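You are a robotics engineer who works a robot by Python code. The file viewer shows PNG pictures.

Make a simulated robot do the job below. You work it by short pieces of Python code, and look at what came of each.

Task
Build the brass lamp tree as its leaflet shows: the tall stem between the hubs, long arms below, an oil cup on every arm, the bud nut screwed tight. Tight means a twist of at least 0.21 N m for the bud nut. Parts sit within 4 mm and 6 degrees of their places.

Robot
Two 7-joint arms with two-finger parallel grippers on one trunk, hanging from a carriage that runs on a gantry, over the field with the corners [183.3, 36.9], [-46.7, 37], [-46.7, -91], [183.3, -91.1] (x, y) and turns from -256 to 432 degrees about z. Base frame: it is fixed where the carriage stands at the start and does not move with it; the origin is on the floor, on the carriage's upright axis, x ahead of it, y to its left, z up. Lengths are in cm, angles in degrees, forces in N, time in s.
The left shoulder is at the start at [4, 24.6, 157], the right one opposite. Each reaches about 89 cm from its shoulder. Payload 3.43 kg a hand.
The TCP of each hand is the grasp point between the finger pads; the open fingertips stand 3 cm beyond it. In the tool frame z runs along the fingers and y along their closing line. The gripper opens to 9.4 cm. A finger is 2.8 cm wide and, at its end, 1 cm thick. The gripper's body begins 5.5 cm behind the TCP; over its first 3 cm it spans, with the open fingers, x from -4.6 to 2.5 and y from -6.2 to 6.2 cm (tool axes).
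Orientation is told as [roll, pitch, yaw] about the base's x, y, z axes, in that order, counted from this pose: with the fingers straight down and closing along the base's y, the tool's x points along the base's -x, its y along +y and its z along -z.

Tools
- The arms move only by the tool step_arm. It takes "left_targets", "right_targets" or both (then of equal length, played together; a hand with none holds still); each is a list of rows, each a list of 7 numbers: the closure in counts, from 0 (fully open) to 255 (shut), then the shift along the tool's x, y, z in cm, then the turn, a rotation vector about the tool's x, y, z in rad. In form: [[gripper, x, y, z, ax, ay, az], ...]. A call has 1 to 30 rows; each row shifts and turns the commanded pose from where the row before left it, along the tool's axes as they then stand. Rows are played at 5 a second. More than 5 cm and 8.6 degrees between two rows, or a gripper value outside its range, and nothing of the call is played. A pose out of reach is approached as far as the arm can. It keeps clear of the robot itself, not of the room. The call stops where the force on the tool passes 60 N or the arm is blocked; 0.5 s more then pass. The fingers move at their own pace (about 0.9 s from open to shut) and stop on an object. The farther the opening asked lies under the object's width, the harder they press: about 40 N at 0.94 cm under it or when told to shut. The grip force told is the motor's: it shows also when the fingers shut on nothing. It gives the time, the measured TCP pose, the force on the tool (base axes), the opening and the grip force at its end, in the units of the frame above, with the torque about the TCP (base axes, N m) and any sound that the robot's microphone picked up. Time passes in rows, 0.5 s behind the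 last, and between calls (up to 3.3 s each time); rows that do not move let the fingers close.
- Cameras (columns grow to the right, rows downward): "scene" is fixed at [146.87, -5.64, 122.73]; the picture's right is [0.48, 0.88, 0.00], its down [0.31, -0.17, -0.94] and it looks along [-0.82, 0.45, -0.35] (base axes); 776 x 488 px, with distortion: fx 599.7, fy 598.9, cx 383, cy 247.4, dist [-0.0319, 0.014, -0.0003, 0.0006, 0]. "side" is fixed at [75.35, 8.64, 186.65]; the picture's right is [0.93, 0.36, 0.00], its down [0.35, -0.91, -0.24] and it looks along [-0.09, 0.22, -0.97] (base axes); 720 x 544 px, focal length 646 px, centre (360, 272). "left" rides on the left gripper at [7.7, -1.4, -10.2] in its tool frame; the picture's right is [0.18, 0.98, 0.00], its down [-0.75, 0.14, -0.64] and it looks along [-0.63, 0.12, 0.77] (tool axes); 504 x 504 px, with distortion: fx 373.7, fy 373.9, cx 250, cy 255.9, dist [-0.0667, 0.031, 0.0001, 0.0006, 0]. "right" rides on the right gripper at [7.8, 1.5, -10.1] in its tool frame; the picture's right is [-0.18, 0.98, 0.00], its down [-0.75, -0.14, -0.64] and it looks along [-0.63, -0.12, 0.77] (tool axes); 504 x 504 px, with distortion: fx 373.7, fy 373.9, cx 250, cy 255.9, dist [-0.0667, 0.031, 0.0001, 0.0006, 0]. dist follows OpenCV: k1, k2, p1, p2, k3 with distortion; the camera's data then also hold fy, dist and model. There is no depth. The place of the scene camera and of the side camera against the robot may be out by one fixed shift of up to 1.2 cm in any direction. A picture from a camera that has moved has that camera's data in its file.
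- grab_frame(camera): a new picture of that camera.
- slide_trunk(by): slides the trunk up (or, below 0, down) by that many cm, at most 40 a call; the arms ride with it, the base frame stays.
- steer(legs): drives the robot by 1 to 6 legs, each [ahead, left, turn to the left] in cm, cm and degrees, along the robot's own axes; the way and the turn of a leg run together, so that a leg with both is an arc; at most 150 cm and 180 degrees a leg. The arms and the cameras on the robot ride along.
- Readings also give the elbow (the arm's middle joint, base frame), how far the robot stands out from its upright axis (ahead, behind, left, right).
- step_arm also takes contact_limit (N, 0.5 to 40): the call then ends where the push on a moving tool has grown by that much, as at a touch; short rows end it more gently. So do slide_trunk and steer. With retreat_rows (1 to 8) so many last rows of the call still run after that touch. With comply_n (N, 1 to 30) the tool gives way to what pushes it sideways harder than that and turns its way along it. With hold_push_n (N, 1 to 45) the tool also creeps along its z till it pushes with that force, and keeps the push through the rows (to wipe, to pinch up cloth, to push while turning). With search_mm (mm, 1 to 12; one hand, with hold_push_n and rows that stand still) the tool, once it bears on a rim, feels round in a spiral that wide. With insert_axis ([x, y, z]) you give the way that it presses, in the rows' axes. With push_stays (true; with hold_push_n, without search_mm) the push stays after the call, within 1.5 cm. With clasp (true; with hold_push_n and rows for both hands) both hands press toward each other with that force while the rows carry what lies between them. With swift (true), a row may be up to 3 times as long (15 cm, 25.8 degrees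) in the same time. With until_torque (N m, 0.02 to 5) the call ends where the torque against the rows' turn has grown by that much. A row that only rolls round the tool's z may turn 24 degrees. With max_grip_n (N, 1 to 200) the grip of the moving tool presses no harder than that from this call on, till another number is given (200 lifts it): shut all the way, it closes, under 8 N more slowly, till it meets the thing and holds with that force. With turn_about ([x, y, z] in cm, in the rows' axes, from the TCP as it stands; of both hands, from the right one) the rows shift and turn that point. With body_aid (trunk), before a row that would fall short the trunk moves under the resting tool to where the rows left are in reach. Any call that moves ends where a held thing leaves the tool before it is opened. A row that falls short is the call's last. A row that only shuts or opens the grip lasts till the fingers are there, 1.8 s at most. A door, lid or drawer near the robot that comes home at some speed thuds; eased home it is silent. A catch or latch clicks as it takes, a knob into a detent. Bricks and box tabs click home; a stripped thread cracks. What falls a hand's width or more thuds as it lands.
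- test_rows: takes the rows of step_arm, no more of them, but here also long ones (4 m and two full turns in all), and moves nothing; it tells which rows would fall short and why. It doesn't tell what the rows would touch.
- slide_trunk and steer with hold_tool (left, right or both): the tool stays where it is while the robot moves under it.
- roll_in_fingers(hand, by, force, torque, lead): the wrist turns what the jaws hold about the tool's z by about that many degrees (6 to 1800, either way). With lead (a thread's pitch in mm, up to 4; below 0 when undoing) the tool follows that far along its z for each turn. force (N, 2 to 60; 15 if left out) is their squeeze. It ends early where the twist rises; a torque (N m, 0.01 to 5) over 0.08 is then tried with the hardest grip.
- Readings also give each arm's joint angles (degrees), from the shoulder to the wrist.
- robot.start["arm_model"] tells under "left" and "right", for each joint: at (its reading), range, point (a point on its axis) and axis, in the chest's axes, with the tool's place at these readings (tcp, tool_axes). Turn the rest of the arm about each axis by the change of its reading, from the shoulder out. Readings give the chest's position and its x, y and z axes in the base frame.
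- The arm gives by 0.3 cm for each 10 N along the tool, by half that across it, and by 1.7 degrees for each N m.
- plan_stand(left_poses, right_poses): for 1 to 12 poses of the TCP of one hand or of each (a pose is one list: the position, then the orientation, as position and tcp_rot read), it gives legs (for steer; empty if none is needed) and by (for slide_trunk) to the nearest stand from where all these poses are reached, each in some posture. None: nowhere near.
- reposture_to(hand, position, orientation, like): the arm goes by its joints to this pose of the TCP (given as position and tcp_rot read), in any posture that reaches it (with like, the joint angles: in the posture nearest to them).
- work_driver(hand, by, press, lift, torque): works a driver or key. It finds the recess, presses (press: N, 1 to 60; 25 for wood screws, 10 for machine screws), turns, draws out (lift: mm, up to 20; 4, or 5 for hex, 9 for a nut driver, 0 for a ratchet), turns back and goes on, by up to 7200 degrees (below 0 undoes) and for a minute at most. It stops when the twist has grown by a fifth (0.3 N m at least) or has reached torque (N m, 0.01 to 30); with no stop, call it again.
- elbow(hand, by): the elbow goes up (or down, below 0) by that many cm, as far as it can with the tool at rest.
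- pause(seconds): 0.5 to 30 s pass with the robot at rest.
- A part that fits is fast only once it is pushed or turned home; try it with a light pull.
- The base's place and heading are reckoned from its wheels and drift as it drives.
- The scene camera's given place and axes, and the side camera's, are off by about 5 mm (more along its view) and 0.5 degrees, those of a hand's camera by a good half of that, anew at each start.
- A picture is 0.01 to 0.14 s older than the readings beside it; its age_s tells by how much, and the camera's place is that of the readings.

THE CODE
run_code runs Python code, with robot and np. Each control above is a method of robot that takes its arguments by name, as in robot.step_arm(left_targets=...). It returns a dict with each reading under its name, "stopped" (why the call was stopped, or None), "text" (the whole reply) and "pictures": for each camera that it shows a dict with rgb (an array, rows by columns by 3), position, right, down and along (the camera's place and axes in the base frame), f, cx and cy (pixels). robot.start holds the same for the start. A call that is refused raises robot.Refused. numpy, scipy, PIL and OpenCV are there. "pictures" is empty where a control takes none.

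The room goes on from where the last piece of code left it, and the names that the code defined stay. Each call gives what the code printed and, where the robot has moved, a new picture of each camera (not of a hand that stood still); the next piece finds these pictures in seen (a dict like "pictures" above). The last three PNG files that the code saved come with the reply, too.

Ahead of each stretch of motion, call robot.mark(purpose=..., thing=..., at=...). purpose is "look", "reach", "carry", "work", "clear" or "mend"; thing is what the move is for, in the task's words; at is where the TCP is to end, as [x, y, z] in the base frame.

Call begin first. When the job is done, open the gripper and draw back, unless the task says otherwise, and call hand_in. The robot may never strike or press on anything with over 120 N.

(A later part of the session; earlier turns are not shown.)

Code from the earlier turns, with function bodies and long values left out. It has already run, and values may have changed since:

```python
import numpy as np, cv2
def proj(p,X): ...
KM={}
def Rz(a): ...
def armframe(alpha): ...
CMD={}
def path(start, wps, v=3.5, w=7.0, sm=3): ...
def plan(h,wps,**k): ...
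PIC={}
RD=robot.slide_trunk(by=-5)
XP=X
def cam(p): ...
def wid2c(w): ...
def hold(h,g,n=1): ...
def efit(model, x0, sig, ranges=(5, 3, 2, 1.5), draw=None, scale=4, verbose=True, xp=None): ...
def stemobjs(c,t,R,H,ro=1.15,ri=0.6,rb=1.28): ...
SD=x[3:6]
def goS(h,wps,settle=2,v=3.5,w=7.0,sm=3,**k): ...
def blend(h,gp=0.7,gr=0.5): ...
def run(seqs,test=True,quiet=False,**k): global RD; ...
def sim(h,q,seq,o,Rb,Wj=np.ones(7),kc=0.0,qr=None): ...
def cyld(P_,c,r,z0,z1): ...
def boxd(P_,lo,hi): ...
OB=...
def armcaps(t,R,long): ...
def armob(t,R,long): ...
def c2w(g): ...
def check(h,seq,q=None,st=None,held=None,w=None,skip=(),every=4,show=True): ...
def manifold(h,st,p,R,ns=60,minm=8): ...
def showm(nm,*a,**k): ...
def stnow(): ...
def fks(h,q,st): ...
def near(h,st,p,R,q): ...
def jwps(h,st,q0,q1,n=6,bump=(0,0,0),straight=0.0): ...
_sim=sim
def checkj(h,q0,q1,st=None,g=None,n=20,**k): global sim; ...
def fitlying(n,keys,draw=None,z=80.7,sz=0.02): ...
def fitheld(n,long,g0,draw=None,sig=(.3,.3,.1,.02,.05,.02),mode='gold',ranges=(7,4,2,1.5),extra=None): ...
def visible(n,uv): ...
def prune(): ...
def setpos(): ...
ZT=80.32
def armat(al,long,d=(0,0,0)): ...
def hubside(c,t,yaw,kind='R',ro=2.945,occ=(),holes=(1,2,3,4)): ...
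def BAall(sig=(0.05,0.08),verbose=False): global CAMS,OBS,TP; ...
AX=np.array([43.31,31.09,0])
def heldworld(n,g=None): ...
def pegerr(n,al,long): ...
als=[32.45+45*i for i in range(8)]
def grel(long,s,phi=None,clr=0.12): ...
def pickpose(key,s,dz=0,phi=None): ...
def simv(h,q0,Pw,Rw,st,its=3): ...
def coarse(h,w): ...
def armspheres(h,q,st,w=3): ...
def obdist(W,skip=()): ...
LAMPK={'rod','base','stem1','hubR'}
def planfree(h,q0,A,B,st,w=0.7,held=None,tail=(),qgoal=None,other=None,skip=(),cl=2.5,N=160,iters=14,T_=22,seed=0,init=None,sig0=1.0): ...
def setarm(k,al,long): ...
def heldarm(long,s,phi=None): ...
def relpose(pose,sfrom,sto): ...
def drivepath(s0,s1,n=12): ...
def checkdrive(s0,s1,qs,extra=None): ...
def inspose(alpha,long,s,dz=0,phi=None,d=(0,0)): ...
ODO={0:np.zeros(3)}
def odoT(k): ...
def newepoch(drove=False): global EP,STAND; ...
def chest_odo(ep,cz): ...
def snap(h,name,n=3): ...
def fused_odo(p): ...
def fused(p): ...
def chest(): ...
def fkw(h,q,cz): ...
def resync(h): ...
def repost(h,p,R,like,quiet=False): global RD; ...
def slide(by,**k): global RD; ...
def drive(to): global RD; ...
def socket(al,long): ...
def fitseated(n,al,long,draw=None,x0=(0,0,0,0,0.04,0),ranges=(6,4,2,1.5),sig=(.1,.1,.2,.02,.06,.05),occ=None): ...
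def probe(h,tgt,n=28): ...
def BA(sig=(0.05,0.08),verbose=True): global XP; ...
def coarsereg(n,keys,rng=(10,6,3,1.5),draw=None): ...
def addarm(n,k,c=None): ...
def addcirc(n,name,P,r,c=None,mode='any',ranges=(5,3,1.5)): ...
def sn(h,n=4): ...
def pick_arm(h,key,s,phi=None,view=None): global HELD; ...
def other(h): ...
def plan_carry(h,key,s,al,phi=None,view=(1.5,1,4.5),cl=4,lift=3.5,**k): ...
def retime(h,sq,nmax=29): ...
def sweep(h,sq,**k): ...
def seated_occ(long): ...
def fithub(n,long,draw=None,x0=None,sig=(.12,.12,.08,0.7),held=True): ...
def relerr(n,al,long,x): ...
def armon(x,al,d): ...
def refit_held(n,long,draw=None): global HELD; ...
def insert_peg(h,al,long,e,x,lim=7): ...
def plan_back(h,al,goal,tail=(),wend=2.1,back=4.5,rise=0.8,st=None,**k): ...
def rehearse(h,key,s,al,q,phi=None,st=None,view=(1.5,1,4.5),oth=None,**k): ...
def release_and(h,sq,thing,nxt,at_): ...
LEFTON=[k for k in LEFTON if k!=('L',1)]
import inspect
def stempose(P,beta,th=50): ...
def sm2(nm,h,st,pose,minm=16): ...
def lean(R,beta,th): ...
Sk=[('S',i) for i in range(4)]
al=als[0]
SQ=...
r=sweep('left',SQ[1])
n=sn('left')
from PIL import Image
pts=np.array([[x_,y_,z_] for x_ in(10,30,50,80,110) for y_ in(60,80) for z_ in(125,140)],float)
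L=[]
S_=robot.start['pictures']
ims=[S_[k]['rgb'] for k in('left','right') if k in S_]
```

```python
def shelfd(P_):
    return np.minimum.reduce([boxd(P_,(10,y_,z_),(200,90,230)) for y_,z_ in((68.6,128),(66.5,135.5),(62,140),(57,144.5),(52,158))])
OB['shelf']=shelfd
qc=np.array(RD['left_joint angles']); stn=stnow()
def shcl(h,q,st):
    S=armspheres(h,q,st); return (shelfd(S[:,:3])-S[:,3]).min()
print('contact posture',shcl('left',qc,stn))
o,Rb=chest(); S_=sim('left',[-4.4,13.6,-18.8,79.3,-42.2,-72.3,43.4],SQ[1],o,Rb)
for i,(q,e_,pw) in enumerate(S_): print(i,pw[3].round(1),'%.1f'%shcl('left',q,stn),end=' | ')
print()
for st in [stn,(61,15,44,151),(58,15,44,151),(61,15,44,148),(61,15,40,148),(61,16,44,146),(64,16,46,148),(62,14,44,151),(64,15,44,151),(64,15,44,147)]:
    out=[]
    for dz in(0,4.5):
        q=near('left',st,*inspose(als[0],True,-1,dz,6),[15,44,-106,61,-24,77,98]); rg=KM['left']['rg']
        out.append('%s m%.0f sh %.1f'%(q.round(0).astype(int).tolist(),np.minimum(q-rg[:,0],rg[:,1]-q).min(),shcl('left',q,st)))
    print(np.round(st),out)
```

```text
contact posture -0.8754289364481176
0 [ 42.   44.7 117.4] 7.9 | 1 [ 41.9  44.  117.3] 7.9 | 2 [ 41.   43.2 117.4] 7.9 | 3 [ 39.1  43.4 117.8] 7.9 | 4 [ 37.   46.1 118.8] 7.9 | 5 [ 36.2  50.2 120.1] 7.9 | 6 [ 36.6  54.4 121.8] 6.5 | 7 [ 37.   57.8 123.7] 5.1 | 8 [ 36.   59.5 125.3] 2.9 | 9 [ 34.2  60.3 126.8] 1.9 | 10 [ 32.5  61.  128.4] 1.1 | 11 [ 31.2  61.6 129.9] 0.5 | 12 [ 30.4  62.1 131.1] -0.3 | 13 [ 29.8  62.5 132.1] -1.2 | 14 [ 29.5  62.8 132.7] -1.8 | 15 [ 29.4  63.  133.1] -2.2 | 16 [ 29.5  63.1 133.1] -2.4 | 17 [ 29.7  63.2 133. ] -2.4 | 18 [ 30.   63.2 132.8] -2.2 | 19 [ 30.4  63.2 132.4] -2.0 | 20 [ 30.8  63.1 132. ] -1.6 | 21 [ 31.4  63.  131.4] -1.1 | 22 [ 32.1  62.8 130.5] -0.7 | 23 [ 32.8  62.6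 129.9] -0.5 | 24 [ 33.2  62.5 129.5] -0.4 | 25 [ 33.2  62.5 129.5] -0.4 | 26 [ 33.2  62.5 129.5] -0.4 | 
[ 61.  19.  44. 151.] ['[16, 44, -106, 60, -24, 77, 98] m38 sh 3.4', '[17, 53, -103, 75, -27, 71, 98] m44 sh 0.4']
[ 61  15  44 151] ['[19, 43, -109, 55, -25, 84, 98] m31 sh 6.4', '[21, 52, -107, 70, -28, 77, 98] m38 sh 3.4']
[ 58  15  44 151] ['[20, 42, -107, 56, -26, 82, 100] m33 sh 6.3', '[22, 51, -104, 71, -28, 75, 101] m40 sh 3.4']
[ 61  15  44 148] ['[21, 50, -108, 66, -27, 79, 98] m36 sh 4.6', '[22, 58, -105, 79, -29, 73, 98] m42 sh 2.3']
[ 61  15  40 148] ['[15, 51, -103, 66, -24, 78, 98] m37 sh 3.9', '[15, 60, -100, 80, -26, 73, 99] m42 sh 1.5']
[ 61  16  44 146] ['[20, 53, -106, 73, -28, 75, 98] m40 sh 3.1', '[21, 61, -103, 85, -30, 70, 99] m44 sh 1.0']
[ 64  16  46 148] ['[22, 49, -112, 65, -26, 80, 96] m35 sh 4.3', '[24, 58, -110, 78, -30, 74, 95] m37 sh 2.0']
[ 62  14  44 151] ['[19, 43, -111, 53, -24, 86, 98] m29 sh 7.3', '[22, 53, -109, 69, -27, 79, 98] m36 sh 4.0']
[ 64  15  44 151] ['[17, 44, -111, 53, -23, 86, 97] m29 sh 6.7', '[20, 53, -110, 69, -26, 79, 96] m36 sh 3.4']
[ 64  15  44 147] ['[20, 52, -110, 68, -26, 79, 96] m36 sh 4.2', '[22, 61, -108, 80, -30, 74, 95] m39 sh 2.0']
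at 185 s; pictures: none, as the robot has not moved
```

```python
src=inspect.getsource(obdist).replace("k in('leaf','wall')","k in('leaf','wall','shelf')"); exec(src)
def sm2(nm,h,st,pose,minm=14):
    L=[a for a in manifold(h,st,*pose,minm=minm)]; print(nm, ' | '.join('%s m%.0f s%.0f'%(q.round(0).astype(int).tolist(),m,min(20,shcl(h,q,st))) for q,m,_ in L[::max(1,len(L)//3)]))
for st in ((59,13.5,44,151),(62,13,48,151),(60,12,46,149)):
    print('==',st)
    sm2('ins32','left',st,inspose(als[0],True,-1,0,6)); sm2('ins32+','left',st,inspose(als[0],True,-1,4.5,6))
    s=-1
    sm2('L pickS0','left',st,pickpose(('S',0),s));sm2('L pickS1','left',st,pickpose(('S',1),s));sm2('L pickS2','left',st,pickpose(('S',2),s)); sm2('L ins77','left',st,inspose(als[1],False,s)); sm2('L ins77+5','left',st,inspose(als[1],False,s,5))
    sm2('R pickS0','right',st,pickpose(('S',0),s)); sm2('R ins257','right',st,inspose(als[5],False,s))
    sm2('pick stemT','right',st,stempose([98.3,53.4,83.8],90))
    for b in (160,172): sm2('rod %d'%b,'right',st,stempose([*AX[:2],93.6],b)); sm2('rodtop %d'%b,'right',st,stempose([*AX[:2],111.5],b))
```

```text
== (59, 13.5, 44, 151)
ins32 [23, 28, -118, 33, -67, 98, 58] m17 s11 | [19, 43, -116, 54, 22, 84, 140] m31 s8 | [21, 43, -110, 55, -19, 84, 105] m31 s7
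ins32+ [28, 51, -125, 70, 22, 78, 138] m22 s4 | [27, 52, -120, 72, 6, 78, 126] m27 s3 | [24, 52, -108, 70, -25, 78, 103] m37 s4 | [21, 50, -101, 67, -43, 77, 89] m38 s5 | [19, 47, -95, 61, -60, 76, 74] m24 s6
L pickS0 [52, -7, -120, 43, -56, 2, 142] m16 s10 | [40, -4, -84, 36, -65, -27, 118] m19 s12 | [29, -3, -53, 39, -62, -54, 97] m20 s13 | [12, -7, -28, 53, -31, -79, 54] m16 s13
L pickS1 [53, -6, -121, 37, -56, 7, 136] m17 s9 | [31, -2, -47, 33, -60, -55, 87] m21 s13 | [17, -5, -23, 48, -33, -78, 50] m18 s13
L pickS2 [38, -2, -47, 21, -57, -49, 79] m19 s11 | [32, -1, -33, 29, -51, -62, 68] m22 s13 | [22, -4, -19, 41, -31, -76, 44] m19 s13 | [18, -7, -16, 46, -9, -80, 22] m16 s13
L ins77 [-33, 55, -57, 75, 33, 85, 156] m16 s10 | [-35, 56, -51, 78, 12, 85, 140] m30 s9 | [-36, 56, -44, 77, -15, 85, 118] m30 s9 | [-29, 52, -42, 70, -56, 85, 84] m28 s10 | [-33, 54, -41, 75, -37, 85, 101] m30 s10
L ins77+5 [-39, 64, -55, 88, 34, 80, 155] m17 s5 | [-44, 63, -45, 90, 18, 81, 143] m22 s5 | [-47, 62, -38, 90, 4, 81, 133] m19 s6 | [-49, 58, -25, 88, -36, 80, 105] m17 s8 | [-47, 55, -22, 85, -52, 79, 93] m19 s9
R pickS0 [46, -8, -105, 35, -60, -8, 139] m15 s20 | [37, -6, -72, 33, -63, -35, 118] m17 s20 | [23, -6, -41, 40, -53, -63, 92] m17 s20
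R ins257 [18, 9, -118, 74, 11, 40, -110] m29 s20 | [8, 12, -97, 74, -17, 39, -130] m35 s20 | [2, 11, -85, 72, -32, 37, -141] m31 s20
pick stemT [45, 1, -127, 29, 16, 2, -90] m20 s20 | [41, 3, -106, 31, 9, 5, -110] m26 s20 | [37, 4, -91, 31, 2, 6, -124] m27 s20 | [34, 4, -76, 31, -4, 6, -139] m27 s20
rod 160 [32, -1, -119, 85, -13, -18, -149] m22 s20 | [-20, -3, -51, 82, -41, -43, 146] m20 s20
rodtop 160 [48, -3, -111, 114, -30, -34, -123] m20 s20 | [34, 1, -100, 114, -40, -38, -133] m24 s20 | [16, 4, -86, 113, -51, -45, -145] m27 s20
rod 172 [35, -5, -116, 81, -25, -10, -153] m18 s20 | [-11, -6, -54, 75, -55, -44, 153] m17 s20
rodtop 172 [58, -8, -114, 110, -31, -19, -121] m15 s20 | [42, -3, -101, 109, -46, -25, -131] m20 s20 | [28, -1, -89, 108, -58, -31, -140] m22 s20
== (62, 13, 48, 151)
ins32 [25, 33, -119, 39, -54, 95, 71] m20 s10 | [24, 43, -118, 53, -5, 87, 116] m28 s8 | [25, 41, -116, 51, -25, 88, 99] m27 s8 | [25, 38, -116, 46, -40, 90, 86] m25 s9
ins32+ [29, 50, -116, 67, -27, 81, 99] m31 s5 | [27, 48, -111, 64, -44, 81, 86] m34 s6 | [26, 44, -107, 57, -64, 82, 68] m20 s7
L pickS0 [44, -3, -98, 43, -64, -18, 126] m20 s12 | [30, -1, -61, 42, -65, -50, 102] m19 s14 | [11, -5, -30, 55, -36, -79, 57] m18 s14 | [6, -8, -29, 60, -8, -82, 29] m15 s14
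L pickS1 [55, -5, -125, 43, -54, 7, 138] m18 s9 | [37, -1, -68, 34, -66, -39, 101] m18 s12 | [15, -4, -25, 51, -35, -79, 50] m19 s14
L pickS2 [54, -6, -126, 31, -55, 14, 130] m17 s10 | [44, -5, -76, 17, -64, -25, 94] m15 s11 | [33, -1, -40, 30, -56, -59, 73] m22 s13 | [16, -7, -18, 49, -7, -81, 17] m16 s14
L ins77 [-30, 57, -58, 73, 29, 88, 155] m17 s11 | [-31, 59, -55, 75, 11, 88, 140] m27 s10 | [-24, 57, -52, 70, -46, 89, 92] m26 s10
L ins77+5 [-42, 66, -46, 88, 12, 84, 140] m24 s6 | [-44, 65, -40, 88, -3, 84, 129] m22 s7 | [-44, 64, -35, 87, -20, 84, 116] m22 s7 | [-42, 62, -31, 85, -42, 83, 100] m24 s8 | [-40, 60, -31, 82, -56, 83, 88] m26 s9
R pickS0 [47, -5, -106, 43, -59, -9, 148] m18 s20 | [32, -3, -66, 40, -63, -41, 121] m20 s20 | [19, -5, -39, 47, -53, -66, 95] m18 s20
R ins257 [16, 5, -120, 71, 18, 38, -108] m27 s20 | [11, 8, -109, 71, 3, 39, -119] m31 s20 | [6, 9, -97, 71, -12, 38, -130] m32 s20 | [-4, 7, -78, 68, -37, 34, -148] m24 s20
pick stemT [46, 7, -124, 41, 17, -6, -92] m23 s20 | [41, 9, -110, 41, 13, -4, -106] m32 s20 | [34, 10, -88, 42, 5, -1, -125] m33 s20 | [29, 9, -73, 42, -1, -1, -140] m32 s20 | [23, 6, -53, 42, -8, -2, -158] m14 s20
rod 160 [30, -4, -118, 82, -11, -20, -149] m19 s20 | [-17, -3, -58, 80, -33, -39, 150] m20 s20
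rodtop 160 [44, -6, -110, 111, -29, -38, -123] m17 s20 | [30, -1, -99, 111, -38, -43, -135] m22 s20 | [6, 1, -81, 110, -48, -51, -155] m17 s20
rod 172 [31, -6, -114, 78, -24, -12, -153] m17 s20 | [-13, -8, -54, 74, -48, -44, 149] m15 s20
rodtop 172 [39, -5, -100, 106, -45, -29, -131] m18 s20 | [19, -4, -84, 105, -60, -38, -144] m19 s20
== (60, 12, 46, 149)
ins32 [23, 45, -122, 57, 34, 85, 151] m21 s9 | [26, 47, -118, 61, 1, 84, 123] m29 s7 | [26, 35, -115, 43, -67, 92, 62] m17 s11
ins32+ [34, 54, -128, 75, 12, 78, 131] m19 s4 | [32, 55, -120, 75, -7, 79, 117] m27 s4 | [27, 53, -107, 71, -39, 78, 93] m37 s6 | [24, 51, -100, 67, -56, 77, 79] m28 s6
L pickS0 [48, -2, -102, 46, -65, -13, 131] m19 s12 | [29, -1, -53, 43, -69, -56, 101] m15 s15 | [12, -6, -26, 56, -42, -82, 61] m17 s15 | [9, -7, -25, 60, -25, -85, 45] m16 s15
L pickS1 [55, -2, -115, 42, -60, 1, 133] m21 s10 | [38, 0, -63, 36, -69, -42, 102] m15 s14 | [19, -4, -24, 49, -49, -78, 63] m19 s15 | [14, -6, -20, 55, -30, -84, 43] m17 s15
L pickS2 [56, -4, -121, 32, -59, 11, 128] m19 s10 | [41, -1, -53, 25, -65, -45, 87] m19 s13 | [21, -4, -17, 46, -35, -80, 44] m19 s15
L ins77 [-37, 61, -46, 82, 3, 85, 135] m29 s10 | [-28, 55, -40, 71, -68, 85, 77] m16 s12 | [-37, 59, -40, 81, -23, 85, 115] m29 s11 | [-34, 58, -38, 78, -43, 85, 99] m30 s12
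L ins77+5 [-45, 68, -45, 92, 25, 81, 150] m21 s6 | [-51, 59, -17, 89, -49, 80, 99] m15 s10 | [-48, 56, -15, 87, -64, 78, 88] m18 s12
R pickS0 [51, -6, -111, 44, -59, -3, 150] m17 s20 | [38, -4, -73, 38, -67, -35, 125] m17 s20 | [25, -5, -42, 43, -61, -63, 102] m18 s20
R ins257 [22, 7, -124, 77, 21, 35, -104] m23 s20 | [16, 10, -111, 78, 4, 36, -115] m33 s20 | [8, 12, -95, 77, -16, 35, -129] m35 s20 | [0, 11, -81, 75, -33, 32, -141] m31 s20 | [-7, 8, -68, 72, -48, 27, -151] m21 s20
pick stemT [49, 6, -125, 41, 15, -5, -91] m22 s20 | [45, 8, -110, 42, 10, -2, -105] m31 s20 | [39, 9, -92, 42, 3, -1, -121] m32 s20 | [30, 7, -65, 42, -7, -1, -146] m26 s20 | [18, -8, -6, 39, -23, -15, 157] m15 s20
rod 160 [31, -1, -114, 87, -16, -21, -149] m22 s20 | [-24, -7, -47, 84, -40, -48, 142] m16 s20
rodtop 160 [39, -3, -101, 113, -41, -38, -125] m20 s20 | [21, 0, -87, 112, -52, -45, -137] m23 s20 | [6, -1, -76, 111, -60, -52, -148] m22 s20
rod 172 [35, -5, -112, 82, -28, -12, -151] m18 s20 | [-11, -7, -54, 77, -55, -46, 156] m16 s20
rodtop 172 [51, -7, -104, 109, -41, -22, -122] m16 s20 | [29, -4, -87, 107, -60, -32, -136] m19 s20
at 185 s; pictures: none, as the robot has not moved
```

```python
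B3=(61,13.5,47,stnow()[3])
hd=heldarm(True,-1,6)
print(checkdrive(stnow(),B3,{h:RD[h+'_joint angles'] for h in('left','right')},{'left':hd}))
robot.mark(purpose='mend',thing='long arm',at=fks('left',RD['left_joint angles'],B3)[0].tolist())
r=drive(B3); print(r['text'][-400:])
```

```text
drive left [-1. -0.  0.  1.  1.  2.  2.  3.  3.  3.  4.  4.  4.] end tcp [62.77 36.62 93.57]
 drive right [36. 36. 37. 37. 37. 37. 37. 38. 38. 38. 38. 39. 39.] end tcp [103.33  26.66 105.66]
[-3.845439120386408, -3.9915472824778684, 3.016740841502788]
t 186.7 chest z 150.79 
  ! stops so far: 1
  left [62.73 36.61 93.64] err [-0.   -0.01  0.  ] [0. 0. 0.] F [-0.3, 0.0, -1.2] T [-0.01, -0.04, 0.03] w 0.59 39.9 
    q [11.0, 60.7, -88.7, 113.6, 3.8, -16.0, 87.6] elb [27.7, 55.02, 131.89]
  right [103.2   26.71 105.66] err [0. 0. 0.] [0. 0. 0.] F [0.4, 1.3, 0.4] T [0.01, -0.03, 0.0] w 2.8 0.0 
    q [20.9, 70.2, -71.9, 121.3, -1.9, -25.7, -122.4] elb [108.44, -17.23, 137.56]
stand [ 60.89  13.51  47.07 150.72]
h: 2.8
right_finger_force: 0.0
right_joint angles: [20.9, 70.2, -71.9, 121.3, -1.9, -25.7, -122.4]
right_elbow: [108.44, -17.23, 137.56]
trunk travel left (down, up): [-66.0, 12.1]
robot x, y, heading: [60.81, 13.57, 47.4]
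stands out: [42.4, 9.4, 59.7, 63.0]
chest position: [60.8, 13.53, 150.79]
chest axes: [[0.6821, 0.7313, -0.0002], [-0.7313, 0.6821, -0.0002], [0.0, 0.0003, 1.0]]
stops so far: 1
at 187 s; pictures: scene, right, left, side
```

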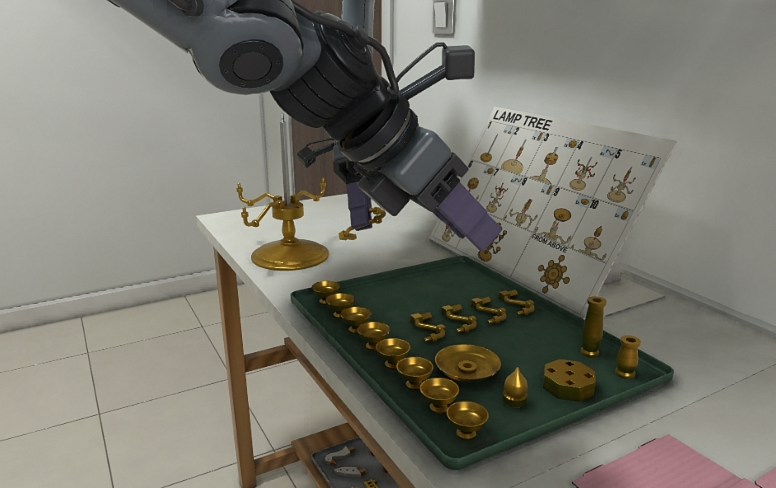

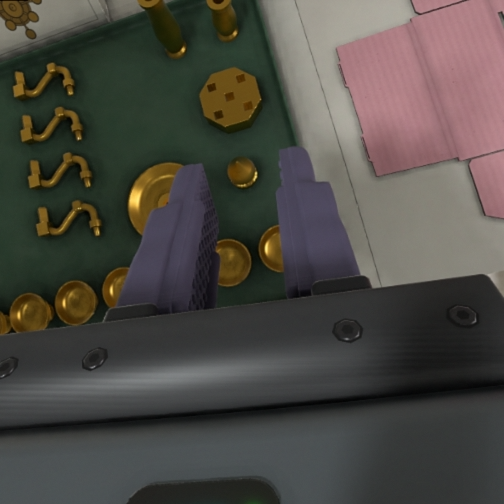

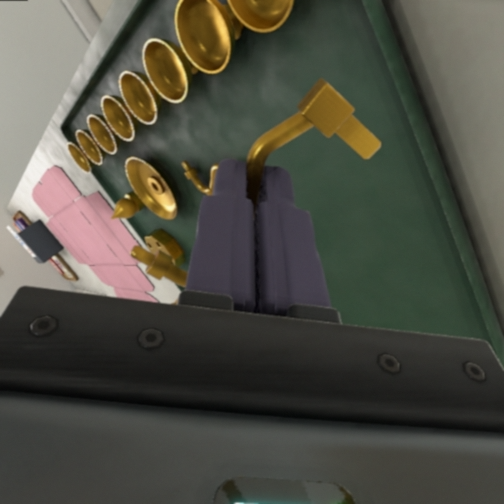

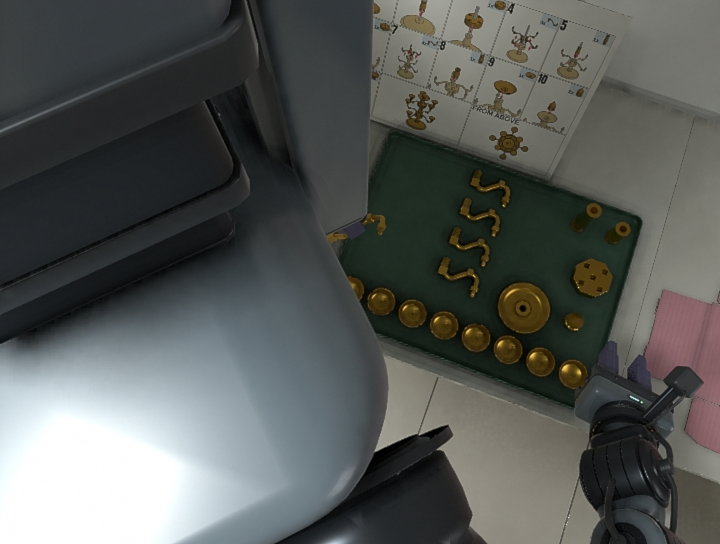

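```python
nr=sn('right'); cr_=coarsereg(nr,Sk)
for k in Sk: addarm(nr,k,cr_)
for i,P_ in enumerate([(66.23,28.52),(71.64,28.5),(77.06,28.48),(82.46,28.45)]): addcirc(nr,'c%d'%i,XP['c%d'%i],2.25,cr_)
BAall(); print(ODO); resync('left'); resync('right')
nl=sn('left'); refit_held(nl,True)
h='left'; vw=armat(al,True,(1.2,0.8,4.8)); tail=[armat(al,True,(0,0,z)) for z in(2.2,0)]
SQ=[]
for sd in(0,1):
    w_=planfree(h,RD[h+'_joint angles'],CMD[h],vw,stnow(),held=hd,tail=tail,other=other(h),skip=('L3',),cl=4,iters=18,T_=14,seed=sd,sig0=.5,qgoal=np.array([24,43,-115,53,-20,87,103]))
    sq=path((*CMD[h],255),w_,v=3,w=6); sq+=sq[-1:]*2
    q=check(h,sq,held=hd,w=0.7,skip=('L3',)); check(h,path(sq[-1],tail,v=1),q,held=hd,w=0.7,skip=('L3',)); SQ.append(sq)
    o,Rb=chest(); print([(pw[3].round(0).astype(int).tolist(),round(shcl(h,q,stnow()),1)) for q,_,pw in sim(h,RD[h+'_joint angles'],sq,o,Rb)[::2]])
a_=robot.start['pictures']['scene']['rgb'][0:45,425:465]; b_=seen['scene']['rgb'][0:45,425:465]
Image.fromarray(np.hstack([a_,b_])).resize((640,360),Image.LANCZOS).save('a.png')
```

```text
fit n 644 rms 0.27 x [0.363, 0.108, 0.076, -0.003, 0.003, 0.001] sd [0.093, 0.079, 0.096, 0.002, 0.002, 0.001]
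cost 86/835 heR [-0.51 -0.03 -0.1 ] [ 0.02  0.15 -0.15] heL [ 0.07  0.04 -0.18] [-0.24 -0.16  0.15] sd [0.04 0.03 0.05] [0.09 0.1  0.08] fing [1.38 2.95] odo [ 0.05  0.02 -0.   -0.01 -0.04  0.07  0.12  0.01  0.  ] [0.04 0.04 0.07 0.06 0.07 0.1  0.08 0.1  0.12]
{0: array([0., 0., 0.]), 1: array([ 0.05,  0.02, -0.  ]), 2: array([-0.01, -0.04,  0.07]), 3: array([0.12, 0.01, 0.  ])}
fit n 328 rms 0.34 x [0.049, -0.022, -0.035, 0.001, -0.008, -0.005] sd [0.005, 0.004, 0.011, 0.004, 0.001, 0.002]
 held moved [ 0.03  0.01 -0.06] [ 0.05 -0.46 -0.29]
 plan cost 21.3 clear 2.3 margin 29 [[63, 37, 92], [59, 37, 92], [54, 38, 94]]
 rows 17 min margin 32 (j4 row 0) max err 0.00 end q [  29.   51. -113.   69.  -28.   80.  101.] elbow [ 35.  58. 130.] max dq 9
   near: held-rod 2.3@14, held-hubR 2.6@13, held-A122 3.3@14, body-A122 3.5@14, held-A302 3.9@14
 rows 8 min margin 29 (j6 row 7) max err 0.00 end q [  23.   42. -113.   54.  -24.   86.  101.] elbow [ 37.  54. 125.] max dq 3
   near: held-hubR -1.3@6, held-stem1 0.7@7, held-rod 1.0@5, cam-A122 1.3@7, held-A302 1.8@5, fing-hubR 1.8@7, held-A122 2.0@5, body-A122 2.4@3, held-A212 3.2@5
[([28, 55, 132], np.float64(4.2)), ([28, 55, 131], np.float64(4.4)), ([29, 55, 131], np.float64(4.9)), ([29, 55, 130], np.float64(5.2)), ([30, 55, 130], np.float64(5.4)), ([31, 56, 129], np.float64(5.4)), ([33, 57, 129], np.float64(4.8)), ([35, 58, 130], np.float64(4.2)), ([35, 58, 130], np.float64(4.2))]
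 plan cost 21.2 clear 2.3 margin 29 [[62, 36, 92], [59, 36, 94], [53, 39, 94]]
 rows 17 min margin 32 (j4 row 0) max err 0.00 end q [  29.   51. -113.   69.  -27.   80.  102.] elbow [ 35.  58. 130.] max dq 9
   near: held-rod 2.3@14, held-hubR 2.5@13, held-A122 3.3@14, body-A122 3.5@14, held-A302 3.9@14
 rows 8 min margin 29 (j6 row 7) max err 0.00 end q [  23.   42. -113.   54.  -23.   86.  101.] elbow [ 37.  54. 125.] max dq 3
   near: held-hubR -1.3@6, held-stem1 0.7@7, held-rod 1.0@5, cam-A122 1.3@7, held-A302 1.8@5, fing-hubR 1.8@7, held-A122 2.0@5, body-A122 2.4@3, held-A212 3.2@5
[([28, 55, 132], np.float64(4.3)), ([28, 55, 131], np.float64(4.5)), ([29, 55, 131], np.float64(4.6)), ([29, 55, 131], np.float64(4.6)), ([29, 55, 130], np.float64(5.2)), ([31, 55, 130], np.float64(5.5)), ([33, 57, 129], np.float64(4.9)), ([35, 58, 130], np.float64(4.2)), ([35, 58, 130], np.float64(4.2))]
at 187 s; pictures: a.png
```

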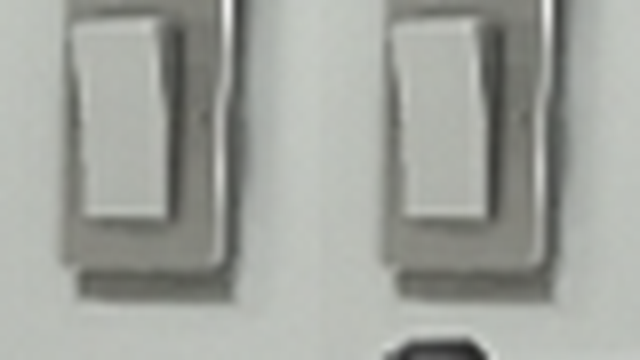

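```python
robot.mark(purpose='carry',thing='long arm',at=armat(al,True)[0].tolist())
r=run({'left':SQ[0]}); n=sn('left')
if not r['stopped']:
    refit_held(n,True); x=fithub(n,True,'a.png'); print(relerr(n,al,True,x))
```

```text
t 190.1 chest z 150.79 
  ! stops so far: 1
  left [48.38 38.34 95.51] err [0.09 0.07 0.07] [ 0.2   0.04 -0.12] F [-0.35, 0.02, -0.95] T [0.06, 0.02, -0.05] w 0.59 40.0 
    q [28.8, 51.3, -111.9, 68.8, -30.5, 79.7, 99.0] elb [34.48, 57.38, 129.44]
fit n 333 rms 0.34 x [0.01, -0.019, -0.006, -0.0, -0.001, 0.007] sd [0.004, 0.004, 0.011, 0.003, 0.001, 0.002]
 held moved [ 0.   -0.01  0.02] [-0.01 -0.08  0.39]
fit n 148 rms 0.28 x [43.595, 30.884, 90.066, 31.89] sd [0.026, 0.039, 0.027, 0.354]
(array([1.17, 1.16, 3.17]), array([ 0.17, -0.15,  0.83]))
at 190 s; pictures: scene, left, side, a.png
```

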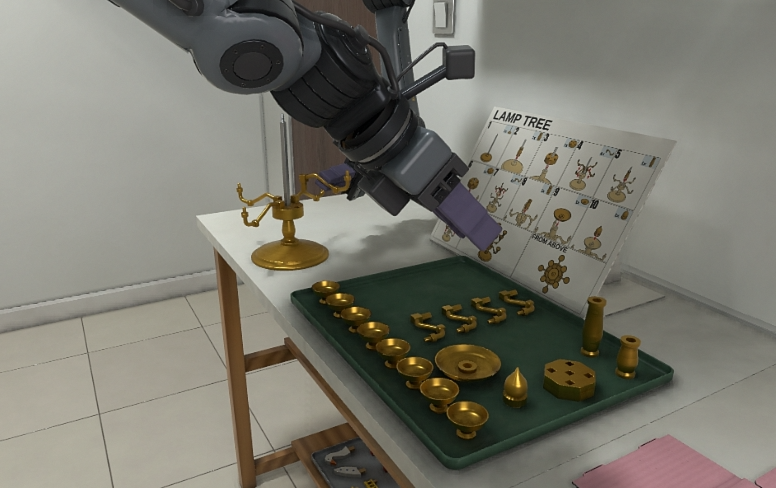

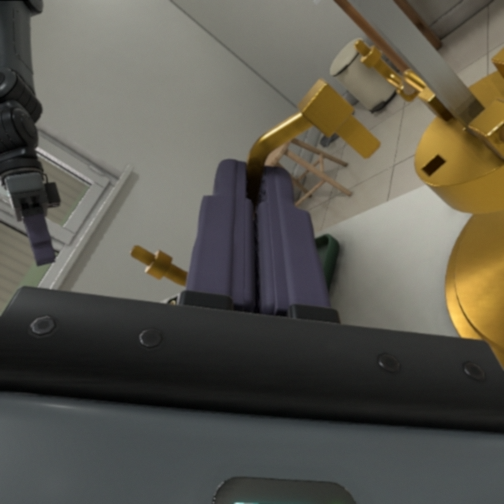

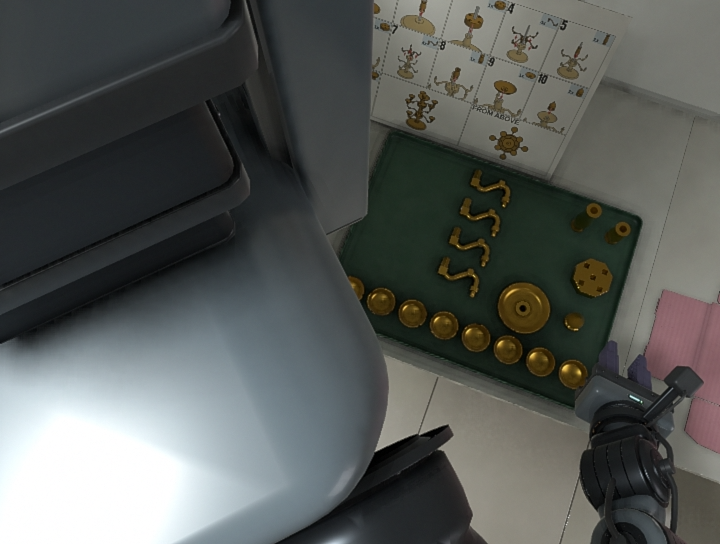

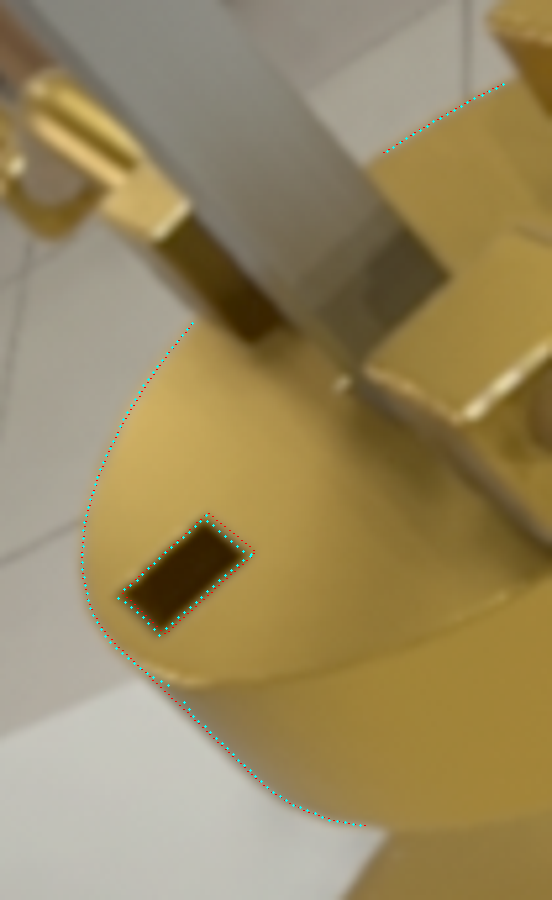

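```python
resync('left'); goS('left',[armon(x,al,(0.2,0.1,3.1)),armon(x,al,(0,0,2.15))+(255,0.6)],v=1.5); n=sn('left'); x=fithub(n,True,'a.png',x0=x); e=relerr(n,al,True,x); print(e); e=e[0]
```

```text
t 191.8 chest z 150.79 
  ! stops so far: 1
  left [48.03 36.64 92.63] err [-0.04 -0.06 -0.06] [-0.44 -0.12  0.36] F [-0.14, -0.1, -0.9] T [0.0, -0.01, 0.02] w 0.59 39.5 
    q [25.4, 45.4, -112.7, 60.6, -28.5, 82.5, 98.4] elb [36.56, 55.59, 126.68]
fit n 136 rms 0.27 x [43.468, 31.007, 90.16, 31.917] sd [0.019, 0.023, 0.014, 0.336]
(array([-0.01, -0.25,  0.25]), array([-0.44,  0.13,  0.33]))
at 192 s; pictures: scene, left, side, a.png
```

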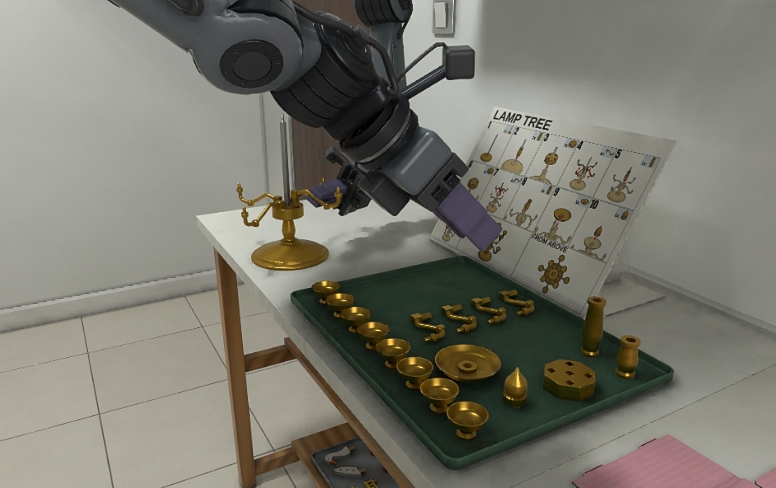

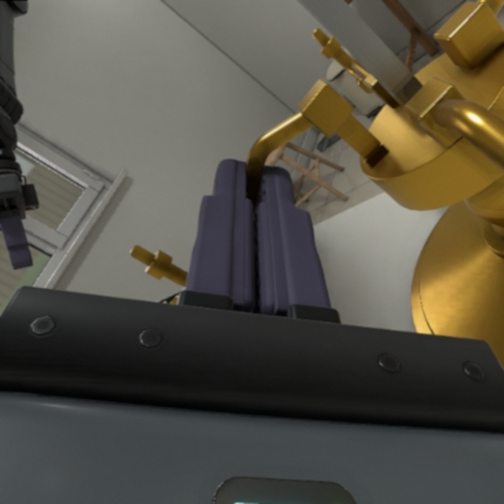

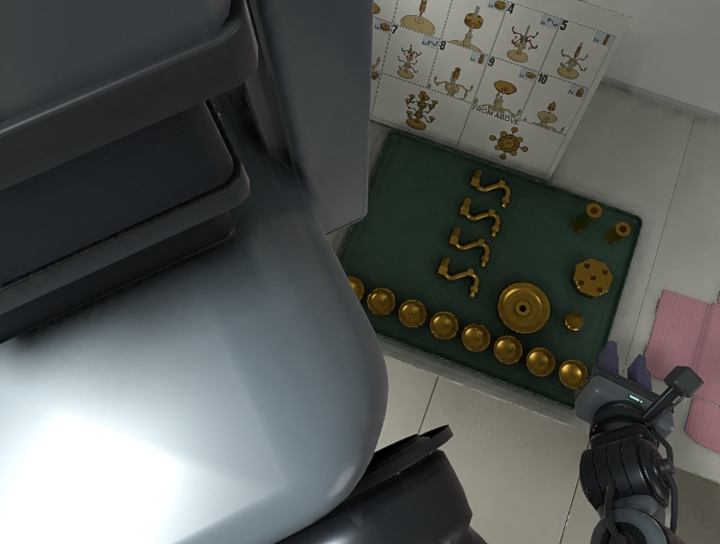

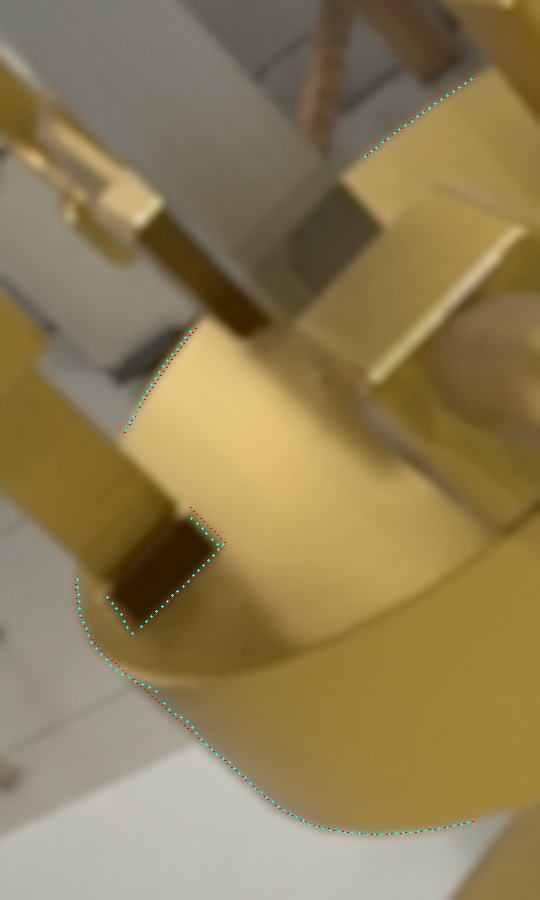

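```python
blend('left',1,0); p,R=CMD['left']; d=armframe(al)@np.array([0.01,0.28,0]); z0=e[2]
r=goS('left',[(p+d,R,255,0.12),(p+d-[0,0,z0+0.4],R,255,0.15),(p+d-[0,0,z0+1.4],R,255,0.3),(p+d-[0,0,z0+2.1],R,255,0.15)],sm=1,contact_limit=7,settle=2); n=sn('left'); print(relerr(n,al,True,x))
```

```text
t 195.4 chest z 150.79 
  ! stops so far: 1 
  ! stopped in row 16 (left hand): the force on the tool changed by as much as was asked; the commanded pose now lies on the row's line, as far along as the tool got
  left [47.93 36.92 90.58] err [0. 0. 0.] [0. 0. 0.] F [0.7, 0.4, 1.1] T [-0.06, 0.07, 0.01] w 0.59 40.5 
    q [23.8, 40.3, -114.1, 51.6, -27.0, 87.5, 98.9] elb [37.87, 54.07, 124.94]
(array([ 0.03,  0.02, -1.73]), array([-0.96,  0.7 ,  0.38]))
at 195 s; pictures: scene, left, side
```

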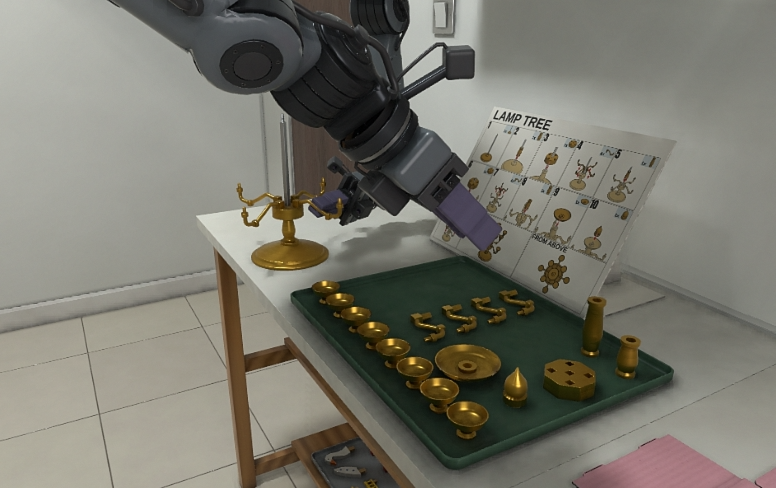

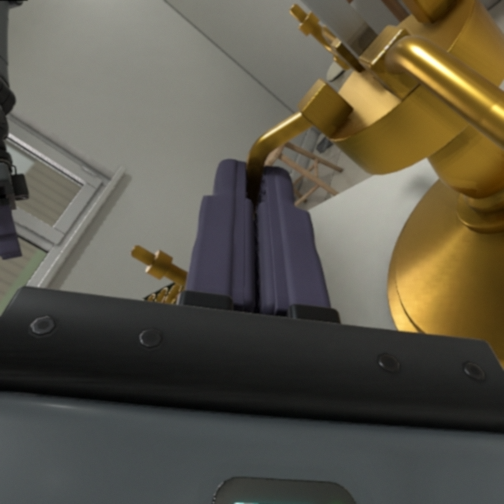

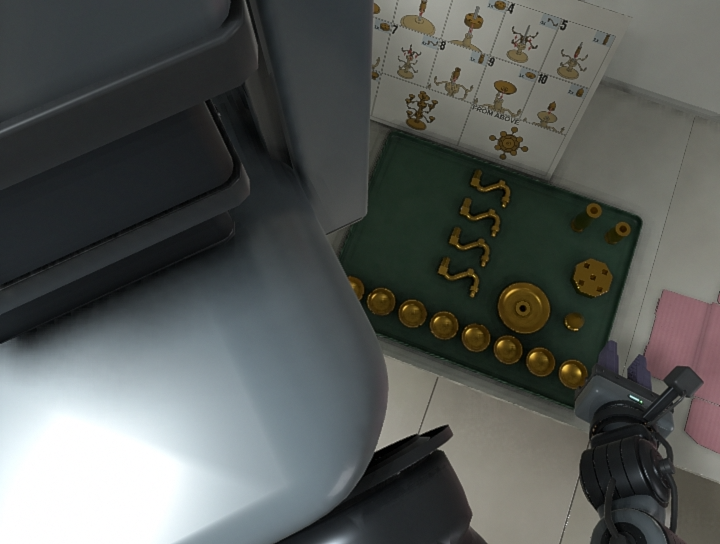

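```python
setarm(('L',3),al,True); LEFTON.remove(('L',3))
OB0=dict(OB)
def addtop():
    OB['stemTL']=lambda P_:cyld(P_,AX[:2],1.3,90,98.2); OB['hubOL']=lambda P_:cyld(P_,AX[:2],3.3,98.15,100.15); LAMPK.update(['stemTL','hubOL'])
addtop(); OB.pop('stemT'); OB.pop('hubO')
st=stnow(); print(st)
for key in (('S',0),('S',1)):
    showm(str(key),'left',st,*pickpose(key,-1,5.5),minm=15)
q=near('left',st,*pickpose(('S',1),-1,5.5),[40,0,-75,50,-66,-40,105]); print(q)
for sd in(0,1): rehearse('left',('S',1),-1,als[1],q,view=(1.2,0.8,5),cl=4,iters=20,T_=30,seed=sd,qgoal=np.array([-31,59,-52,75,-15,88,118]))
```

```text
(np.float64(61.00775198346863), np.float64(13.524346298838323), np.float64(46.99572083505131), np.float64(150.70326239120516))
('S', 0)
    [  58.    0. -114.   63.  -63.   -6.  148.] m21 elbow [ 67.  52. 131.] cl 31
    [  2.  -8. -28.  74. -10. -93.  31.] m15 elbow [ 53.  32. 117.] cl 8
    [  3.  -8. -25.  72. -27. -93.  46.] m15 elbow [ 53.  33. 118.] cl 8
    [ 11.  -8. -22.  62. -66. -88.  82.] m15 elbow [ 56.  36. 118.] cl 11
('S', 1)
    [  57.    4. -109.   58.  -65.   -6.  139.] m19 elbow [ 65.  53. 131.] cl 31
    [  6.  -8. -25.  70.   9. -93.  10.] m15 elbow [ 54.  34. 118.] cl 9
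    [  6.  -7. -22.  70.  -7. -93.  23.] m16 elbow [ 54.  34. 118.] cl 9
    [  7.  -7. -20.  69. -22. -93.  35.] m16 elbow [ 54.  35. 118.] cl 9
    [ 16.  -6. -18.  58. -66. -87.  76.] m17 elbow [ 57.  39. 119.] cl 13
    [ 10.  -7. -16.  64. -48. -91.  58.] m16 elbow [ 56.  36. 118.] cl 11
[ 38.71   4.77 -67.33  50.68 -78.85 -40.33 117.54]
 rows 8 min margin 6 (j5 row 0) max err 0.00 end q [ 38.   3. -68.  45. -74. -39. 113.] elbow [ 62.  49. 125.] max dq 4
   near: fing-tray 1.4@4, fing-table 1.7@4, fing-S0 2.2@4, fing-S2 2.3@4
 plan cost 39.0 clear 2.3 margin 13 [[80, 44, 89], [76, 44, 91], [71, 44, 93], [66, 45, 95], [61, 44, 98], [56, 43, 100], [48, 41, 103]]
 rows 22 min margin 10 (j5 row 0) max err 0.00 end q [-32.  58. -47.  76. -20.  86. 115.] elbow [ 20.  46. 133.] max dq 10
   near: held-hubOL -1.5@21, fing-hubOL 0.3@21, held-stemTL 0.4@21, held-rod 1.0@21, box-A122 1.8@21, body-A122 2.3@21, fing-rod 2.4@21, fing-stemTL 2.9@21, held-S2 3.5@0
 rows 8 min margin 6 (j5 row 0) max err 0.00 end q [ 38.   3. -68.  45. -74. -39. 113.] elbow [ 62.  49. 125.] max dq 4
   near: fing-tray 1.4@4, fing-table 1.7@4, fing-S0 2.2@4, fing-S2 2.3@4
 plan cost 38.8 clear 2.3 margin 12 [[80, 43, 88], [76, 42, 91], [71, 42, 95], [66, 42, 99], [62, 42, 101], [56, 41, 102], [48, 40, 104]]
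 rows 22 min margin 10 (j5 row 0) max err 0.00 end q [-32.  58. -48.  76. -19.  86. 115.] elbow [ 20.  46. 133.] max dq 11
   near: held-hubOL -1.5@21, fing-hubOL 0.3@21, held-stemTL 0.4@21, held-rod 1.0@21, box-A122 1.8@21, body-A122 2.3@21, fing-rod 2.4@21, fing-stemTL 2.9@21, held-S0 3.4@1
at 195 s; pictures: none, as the robot has not moved
```

```python
def shpath(h,sq,q=None,st=None):
    st=stnow() if st is None else st; o=np.array([st[0],st[1],st[3]]); S_=sim(h,RD[h+'_joint angles'] if q is None else q,sq,o,Rz(st[2]))
    d=[shcl(h,q_,st) for q_,_,_ in S_]; i=int(np.argmin(d)); print('   shelf %.1f@%d elbow'%(d[i],i),S_[i][2][3].round(0),'min j2 %.0f'%min(a[0][1] for a in S_))
_check=check
def check(h,seq,q=None,st=None,**k):
    out=_check(h,seq,q,st,**k)
    if sim is _sim: shpath(h,seq,q,st)
    return out
for key,q0 in ((('S',1),[57,4,-109,58,-65,-6,139]),(('S',0),[58,0,-114,63,-63,-6,148]),(('S',1),[10,-7,-16,64,-48,-91,58])):
    print('==',key,q0)
    rehearse('left',key,-1,als[1],np.array(q0,float),view=(1.2,0.8,4.5),cl=4,iters=20,T_=30,seed=0,qgoal=np.array([-31,59,-52,75,-15,88,118]))
```

```text
== ('S', 1) [57, 4, -109, 58, -65, -6, 139]
 rows 8 min margin 19 (j5 row 0) max err 0.00 end q [  55.    2. -110.   52.  -63.   -5.  136.] elbow [ 66.  52. 130.] max dq 5
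   near: fing-tray 1.4@4, fing-table 1.7@4, fing-S0 2.2@4, fing-S2 2.3@4
   shelf 6.1@0 elbow [ 65.  53. 131.] min j2 -2
 plan cost 41.1 clear 2.3 margin 21 [[84, 41, 90], [82, 39, 93], [76, 38, 95], [71, 41, 96], [67, 44, 98], [62, 45, 99], [52, 42, 102]]
 rows 26 min margin 21 (j5 row 0) max err 0.00 end q [-32.  59. -49.  77. -11.  86. 122.] elbow [ 19.  46. 133.] max dq 9
   near: held-hubOL -1.5@25, fing-hubOL 0.3@25, held-stemTL 0.4@25, held-rod 1.0@25, box-A122 1.8@25, body-A122 2.3@25, fing-rod 2.4@25, fing-stemTL 2.9@25, held-S0 3.6@0
   shelf 4.9@8 elbow [ 51.  57. 127.] min j2 3
== ('S', 0) [58, 0, -114, 63, -63, -6, 148]
 rows 8 min margin 19 (j2 row 4) max err 0.00 end q [  56.   -2. -115.   58.  -61.   -5.  145.] elbow [ 67.  50. 131.] max dq 4
   near: fing-tray 1.4@4, fing-table 1.7@4, fing-S1 2.3@4
   shelf 6.9@0 elbow [ 67.  52. 131.] min j2 -4
 plan cost 43.5 clear 2.3 margin 21 [[84, 36, 91], [84, 34, 94], [81, 33, 95], [76, 35, 98], [70, 38, 101], [63, 41, 104], [52, 40, 105]]
 rows 27 min margin 23 (j2 row 0) max err 0.00 end q [-32.  59. -49.  77. -10.  86. 123.] elbow [ 19.  46. 133.] max dq 10
   near: held-hubOL -1.5@26, fing-hubOL 0.3@26, held-stemTL 0.4@26, held-rod 1.0@26, box-A122 1.8@26, body-A122 2.3@26, fing-rod 2.4@26, fing-stemTL 2.9@26, body-hubOL 3.6@21
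   shelf 5.5@5 elbow [ 59.  56. 129.] min j2 -0
== ('S', 1) [10, -7, -16, 64, -48, -91, 58]
 rows 8 min margin 17 (j2 row 0) max err 0.00 end q [ 13.  -5. -20.  59. -46. -86.  58.] elbow [ 56.  38. 119.] max dq 4
   near: fing-tray 1.4@4, fing-table 1.7@4, fing-S0 2.2@4, fing-S2 2.3@4
   shelf 13.6@0 elbow [ 56.  37. 118.] min j2 -6
 plan cost 44.8 clear 1.9 margin 18 [[79, 41, 91], [76, 40, 94], [71, 41, 94], [66, 44, 94], [60, 45, 96], [53, 43, 100], [46, 40, 103]]
 rows 25 min margin 17 (j1 row 19) max err 0.00 end q [-31.  58. -47.  76. -25.  86. 111.] elbow [ 20.  46. 133.] max dq 11
   near: held-hubOL -1.5@24, fing-hubOL 0.3@24, held-stemTL 0.4@24, held-rod 1.0@24, box-A122 1.8@24, body-A122 2.3@24, fing-rod 2.4@24, fing-stemTL 2.9@24, held-S0 3.6@0
   shelf 7.8@21 elbow [ 17.  45. 136.] min j2 -4
at 195 s; pictures: none, as the robot has not moved
```

```python
OB.clear(); OB.update(OB0); LAMPK.difference_update(['stemTL','hubOL'])
preS=pickpose(('S',1),-1,5.5)
sqL,qL=plan_back('left',als[0],preS,cl=4,iters=18,T_=24,sig0=.7,qgoal=np.array([57,4,-109,58,-65,-6,139]))
for i,(p,R,g) in enumerate(sqL): print(i,p.round(0),R[:,2].round(2),end=' | ')
PT_=np.array([*XP['stemT'][:2],ZT+3.7]); gp,gR=stempose(PT_,90)
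preT=(gp-5.5*gR[:,2]+[0,0,1.0],gR)
sqR=plan('right',[preT+(wid2c(4.2),)],v=2.5,w=5); print(); check('right',sqR); check('right',path(sqR[-1],[(gp,gR)],v=1),sim('right',RD['right_joint angles'],sqR,*chest())[-1][0],skip=('stemT',))
```

```text
plan cost 42.2 clear 2.2 margin 20 [[56, 45, 93], [67, 44, 94], [74, 39, 94], [80, 37, 93], [83, 40, 92], [83, 43, 90]]
 rows 26 min margin 20 (j5 row 25) max err 0.00 end q [  58.    4. -110.   58.  -64.   -5.  139.] elbow [ 65.  53. 132.] max dq 12
   near: cam-A122 1.6@0, fing-hubR 1.7@0, wrist-table 3.1@0, body-A122 3.3@1, fore-table 3.7@0, body-table 3.9@0, fing-stem1 4.0@0, wrist-leaf 4.0@7
   shelf 5.1@6 elbow [ 32.  56. 130.] min j2 4
0 [48. 37. 91.] [ 0.45 -0.89  0.07] | 1 [47. 38. 91.] [ 0.45 -0.89  0.07] | 2 [47. 39. 91.] [ 0.45 -0.89  0.07] | 3 [47. 41. 91.] [ 0.48 -0.88  0.03] | 4 [49. 42. 92.] [ 0.52 -0.85 -0.03] | 5 [52. 43. 92.] [ 0.57 -0.81 -0.12] | 6 [55. 44. 93.] [ 0.62 -0.76 -0.2 ] | 7 [59. 45. 93.] [ 0.65 -0.71 -0.26] | 8 [62. 45. 93.] [ 0.67 -0.68 -0.3 ] | 9 [65. 44. 94.] [ 0.67 -0.67 -0.32] | 10 [68. 43. 94.] [ 0.65 -0.69 -0.31] | 11 [71. 41. 94.] [ 0.61 -0.73 -0.3 ] | 12 [74. 39. 94.] [ 0.55 -0.79 -0.29] | 13 [76. 38. 94.] [ 0.46 -0.83 -0.31] | 14 [78. 37. 94.] [ 0.36 -0.86 -0.36] | 15 [80. 37. 93.] [ 0.27 -0.86 -0.44] | 16 [81. 38. 93.] [ 0.19 -0.84 -0.52] | 17 [82. 38. 93.] [ 0.11 -0.8  -0.6 ] | 18 [82. 39. 92.] [ 0.04 -0.74 -0.67] | 19 [83. 40. 92.] [-0.03 -0.67 -0.74] | 20 [83. 41. 91.] [-0.08 -0.59 -0.81] | 21 [83. 42. 91.] [-0.13 -0.49 -0.86] | 22 [83. 42. 90.] [-0.16 -0.39 -0.91] | 23 [83. 43. 90.] [-0.19 -0.28 -0.94] | 24 [83. 43. 89.] [-0.2  -0.2  -0.96] | 25 [83. 43. 89.] [-0.2  -0.16 -0.97] | 
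 rows 13 min margin 24 (j4 row 0) max err 0.00 end q [  29.   25.  -77.   68.   -1.  -11. -135.] elbow [101.   4. 123.] max dq 6
   near: fing-stemT 2.2@12
   shelf 32.4@12 elbow [101.   4. 123.] min j2 25
 rows 9 min margin 33 (j2 row 8) max err 0.00 end q [  31.   10.  -77.   44.   -0.   -1. -136.] elbow [ 96.  11. 122.] max dq 4
   near: fing-stem2 1.5@8, fing-tray 2.0@8, fing-table 2.3@8, box-hubO 3.4@8, fing-hubO 3.5@8
   shelf 32.4@0 elbow [101.   4. 123.] min j2 10
at 195 s; pictures: none, as the robot has not moved
```

```python
p,R=CMD['left']; v=armframe(als[0])[:,1]
sq=path((p,R,wid2c(1.7)),[(p+1.5*v,R,None,1.0),(p+4.2*v+[0,0,0.7],R,None,2.0),sqL[5][:2]+(None,2.8),sqL[8][:2]+(wid2c(2.1),2.8)])
check('left',sq,skip=('A32',))
robot.mark(purpose='clear',thing='long arm',at=sq[-1][0].tolist())
run({'left':hold('left',wid2c(1.7),1)},quiet=True)
robot.mark(purpose='reach',thing='tall stem',at=gp.tolist())
r=run({'left':sq,'right':sqR+sqR[-1:]*2}); n=sn('right')
c=cam(n); H_=8.0
xs=efit(lambda x:stemobjs(c,np.array([x[0],x[1],x[2]]),np.eye(3),H_,*SD),[*XP['stemT'][:2],ZT],[.3,.3,.1],ranges=(6,3,1.5),draw='a.png')
```

```text
rows 11 min margin 24 (j6 row 2) max err 0.00 end q [ 15.  54. -75.  79. -28.  48. 118.] elbow [ 31.  56. 130.] max dq 9
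   near: cam-A122 1.6@0, fing-hubR 1.7@0, wrist-table 3.1@0, body-A122 3.3@1, fore-table 3.7@0, body-table 3.9@0, wrist-leaf 3.9@7, fing-stem1 4.0@0
   shelf 5.2@7 elbow [ 32.  56. 129.] min j2 40
t 199.6 chest z 150.7 
  ! stops so far: 1
  left [62.04 44.79 93.06] err [ 0.12 -0.04 -0.15] [-0.15  0.02 -0.18] F [-0.08, -0.06, 0.52] T [0.02, -0.02, 0.0] w 2.49 0.1 
    q [16.4, 54.2, -76.8, 78.5, -27.2, 48.3, 118.6] elb [31.66, 55.91, 129.72]
  right [98.47 47.8  89.7 ] err [ 0.13  0.1  -0.08] [ 0.04 -0.23 -0.33] F [-0.4, -0.1, -0.54] T [-0.01, 0.0, 0.02] w 4.29 0.1 
    q [28.5, 24.3, -76.5, 68.0, -0.3, -11.2, -134.9] elb [100.46, 3.8, 122.94]
fit n 251 rms 0.26 x [98.484, 53.353, 80.175] sd [0.004, 0.015, 0.023]
at 200 s; pictures: scene, right, left, side, a.png
```

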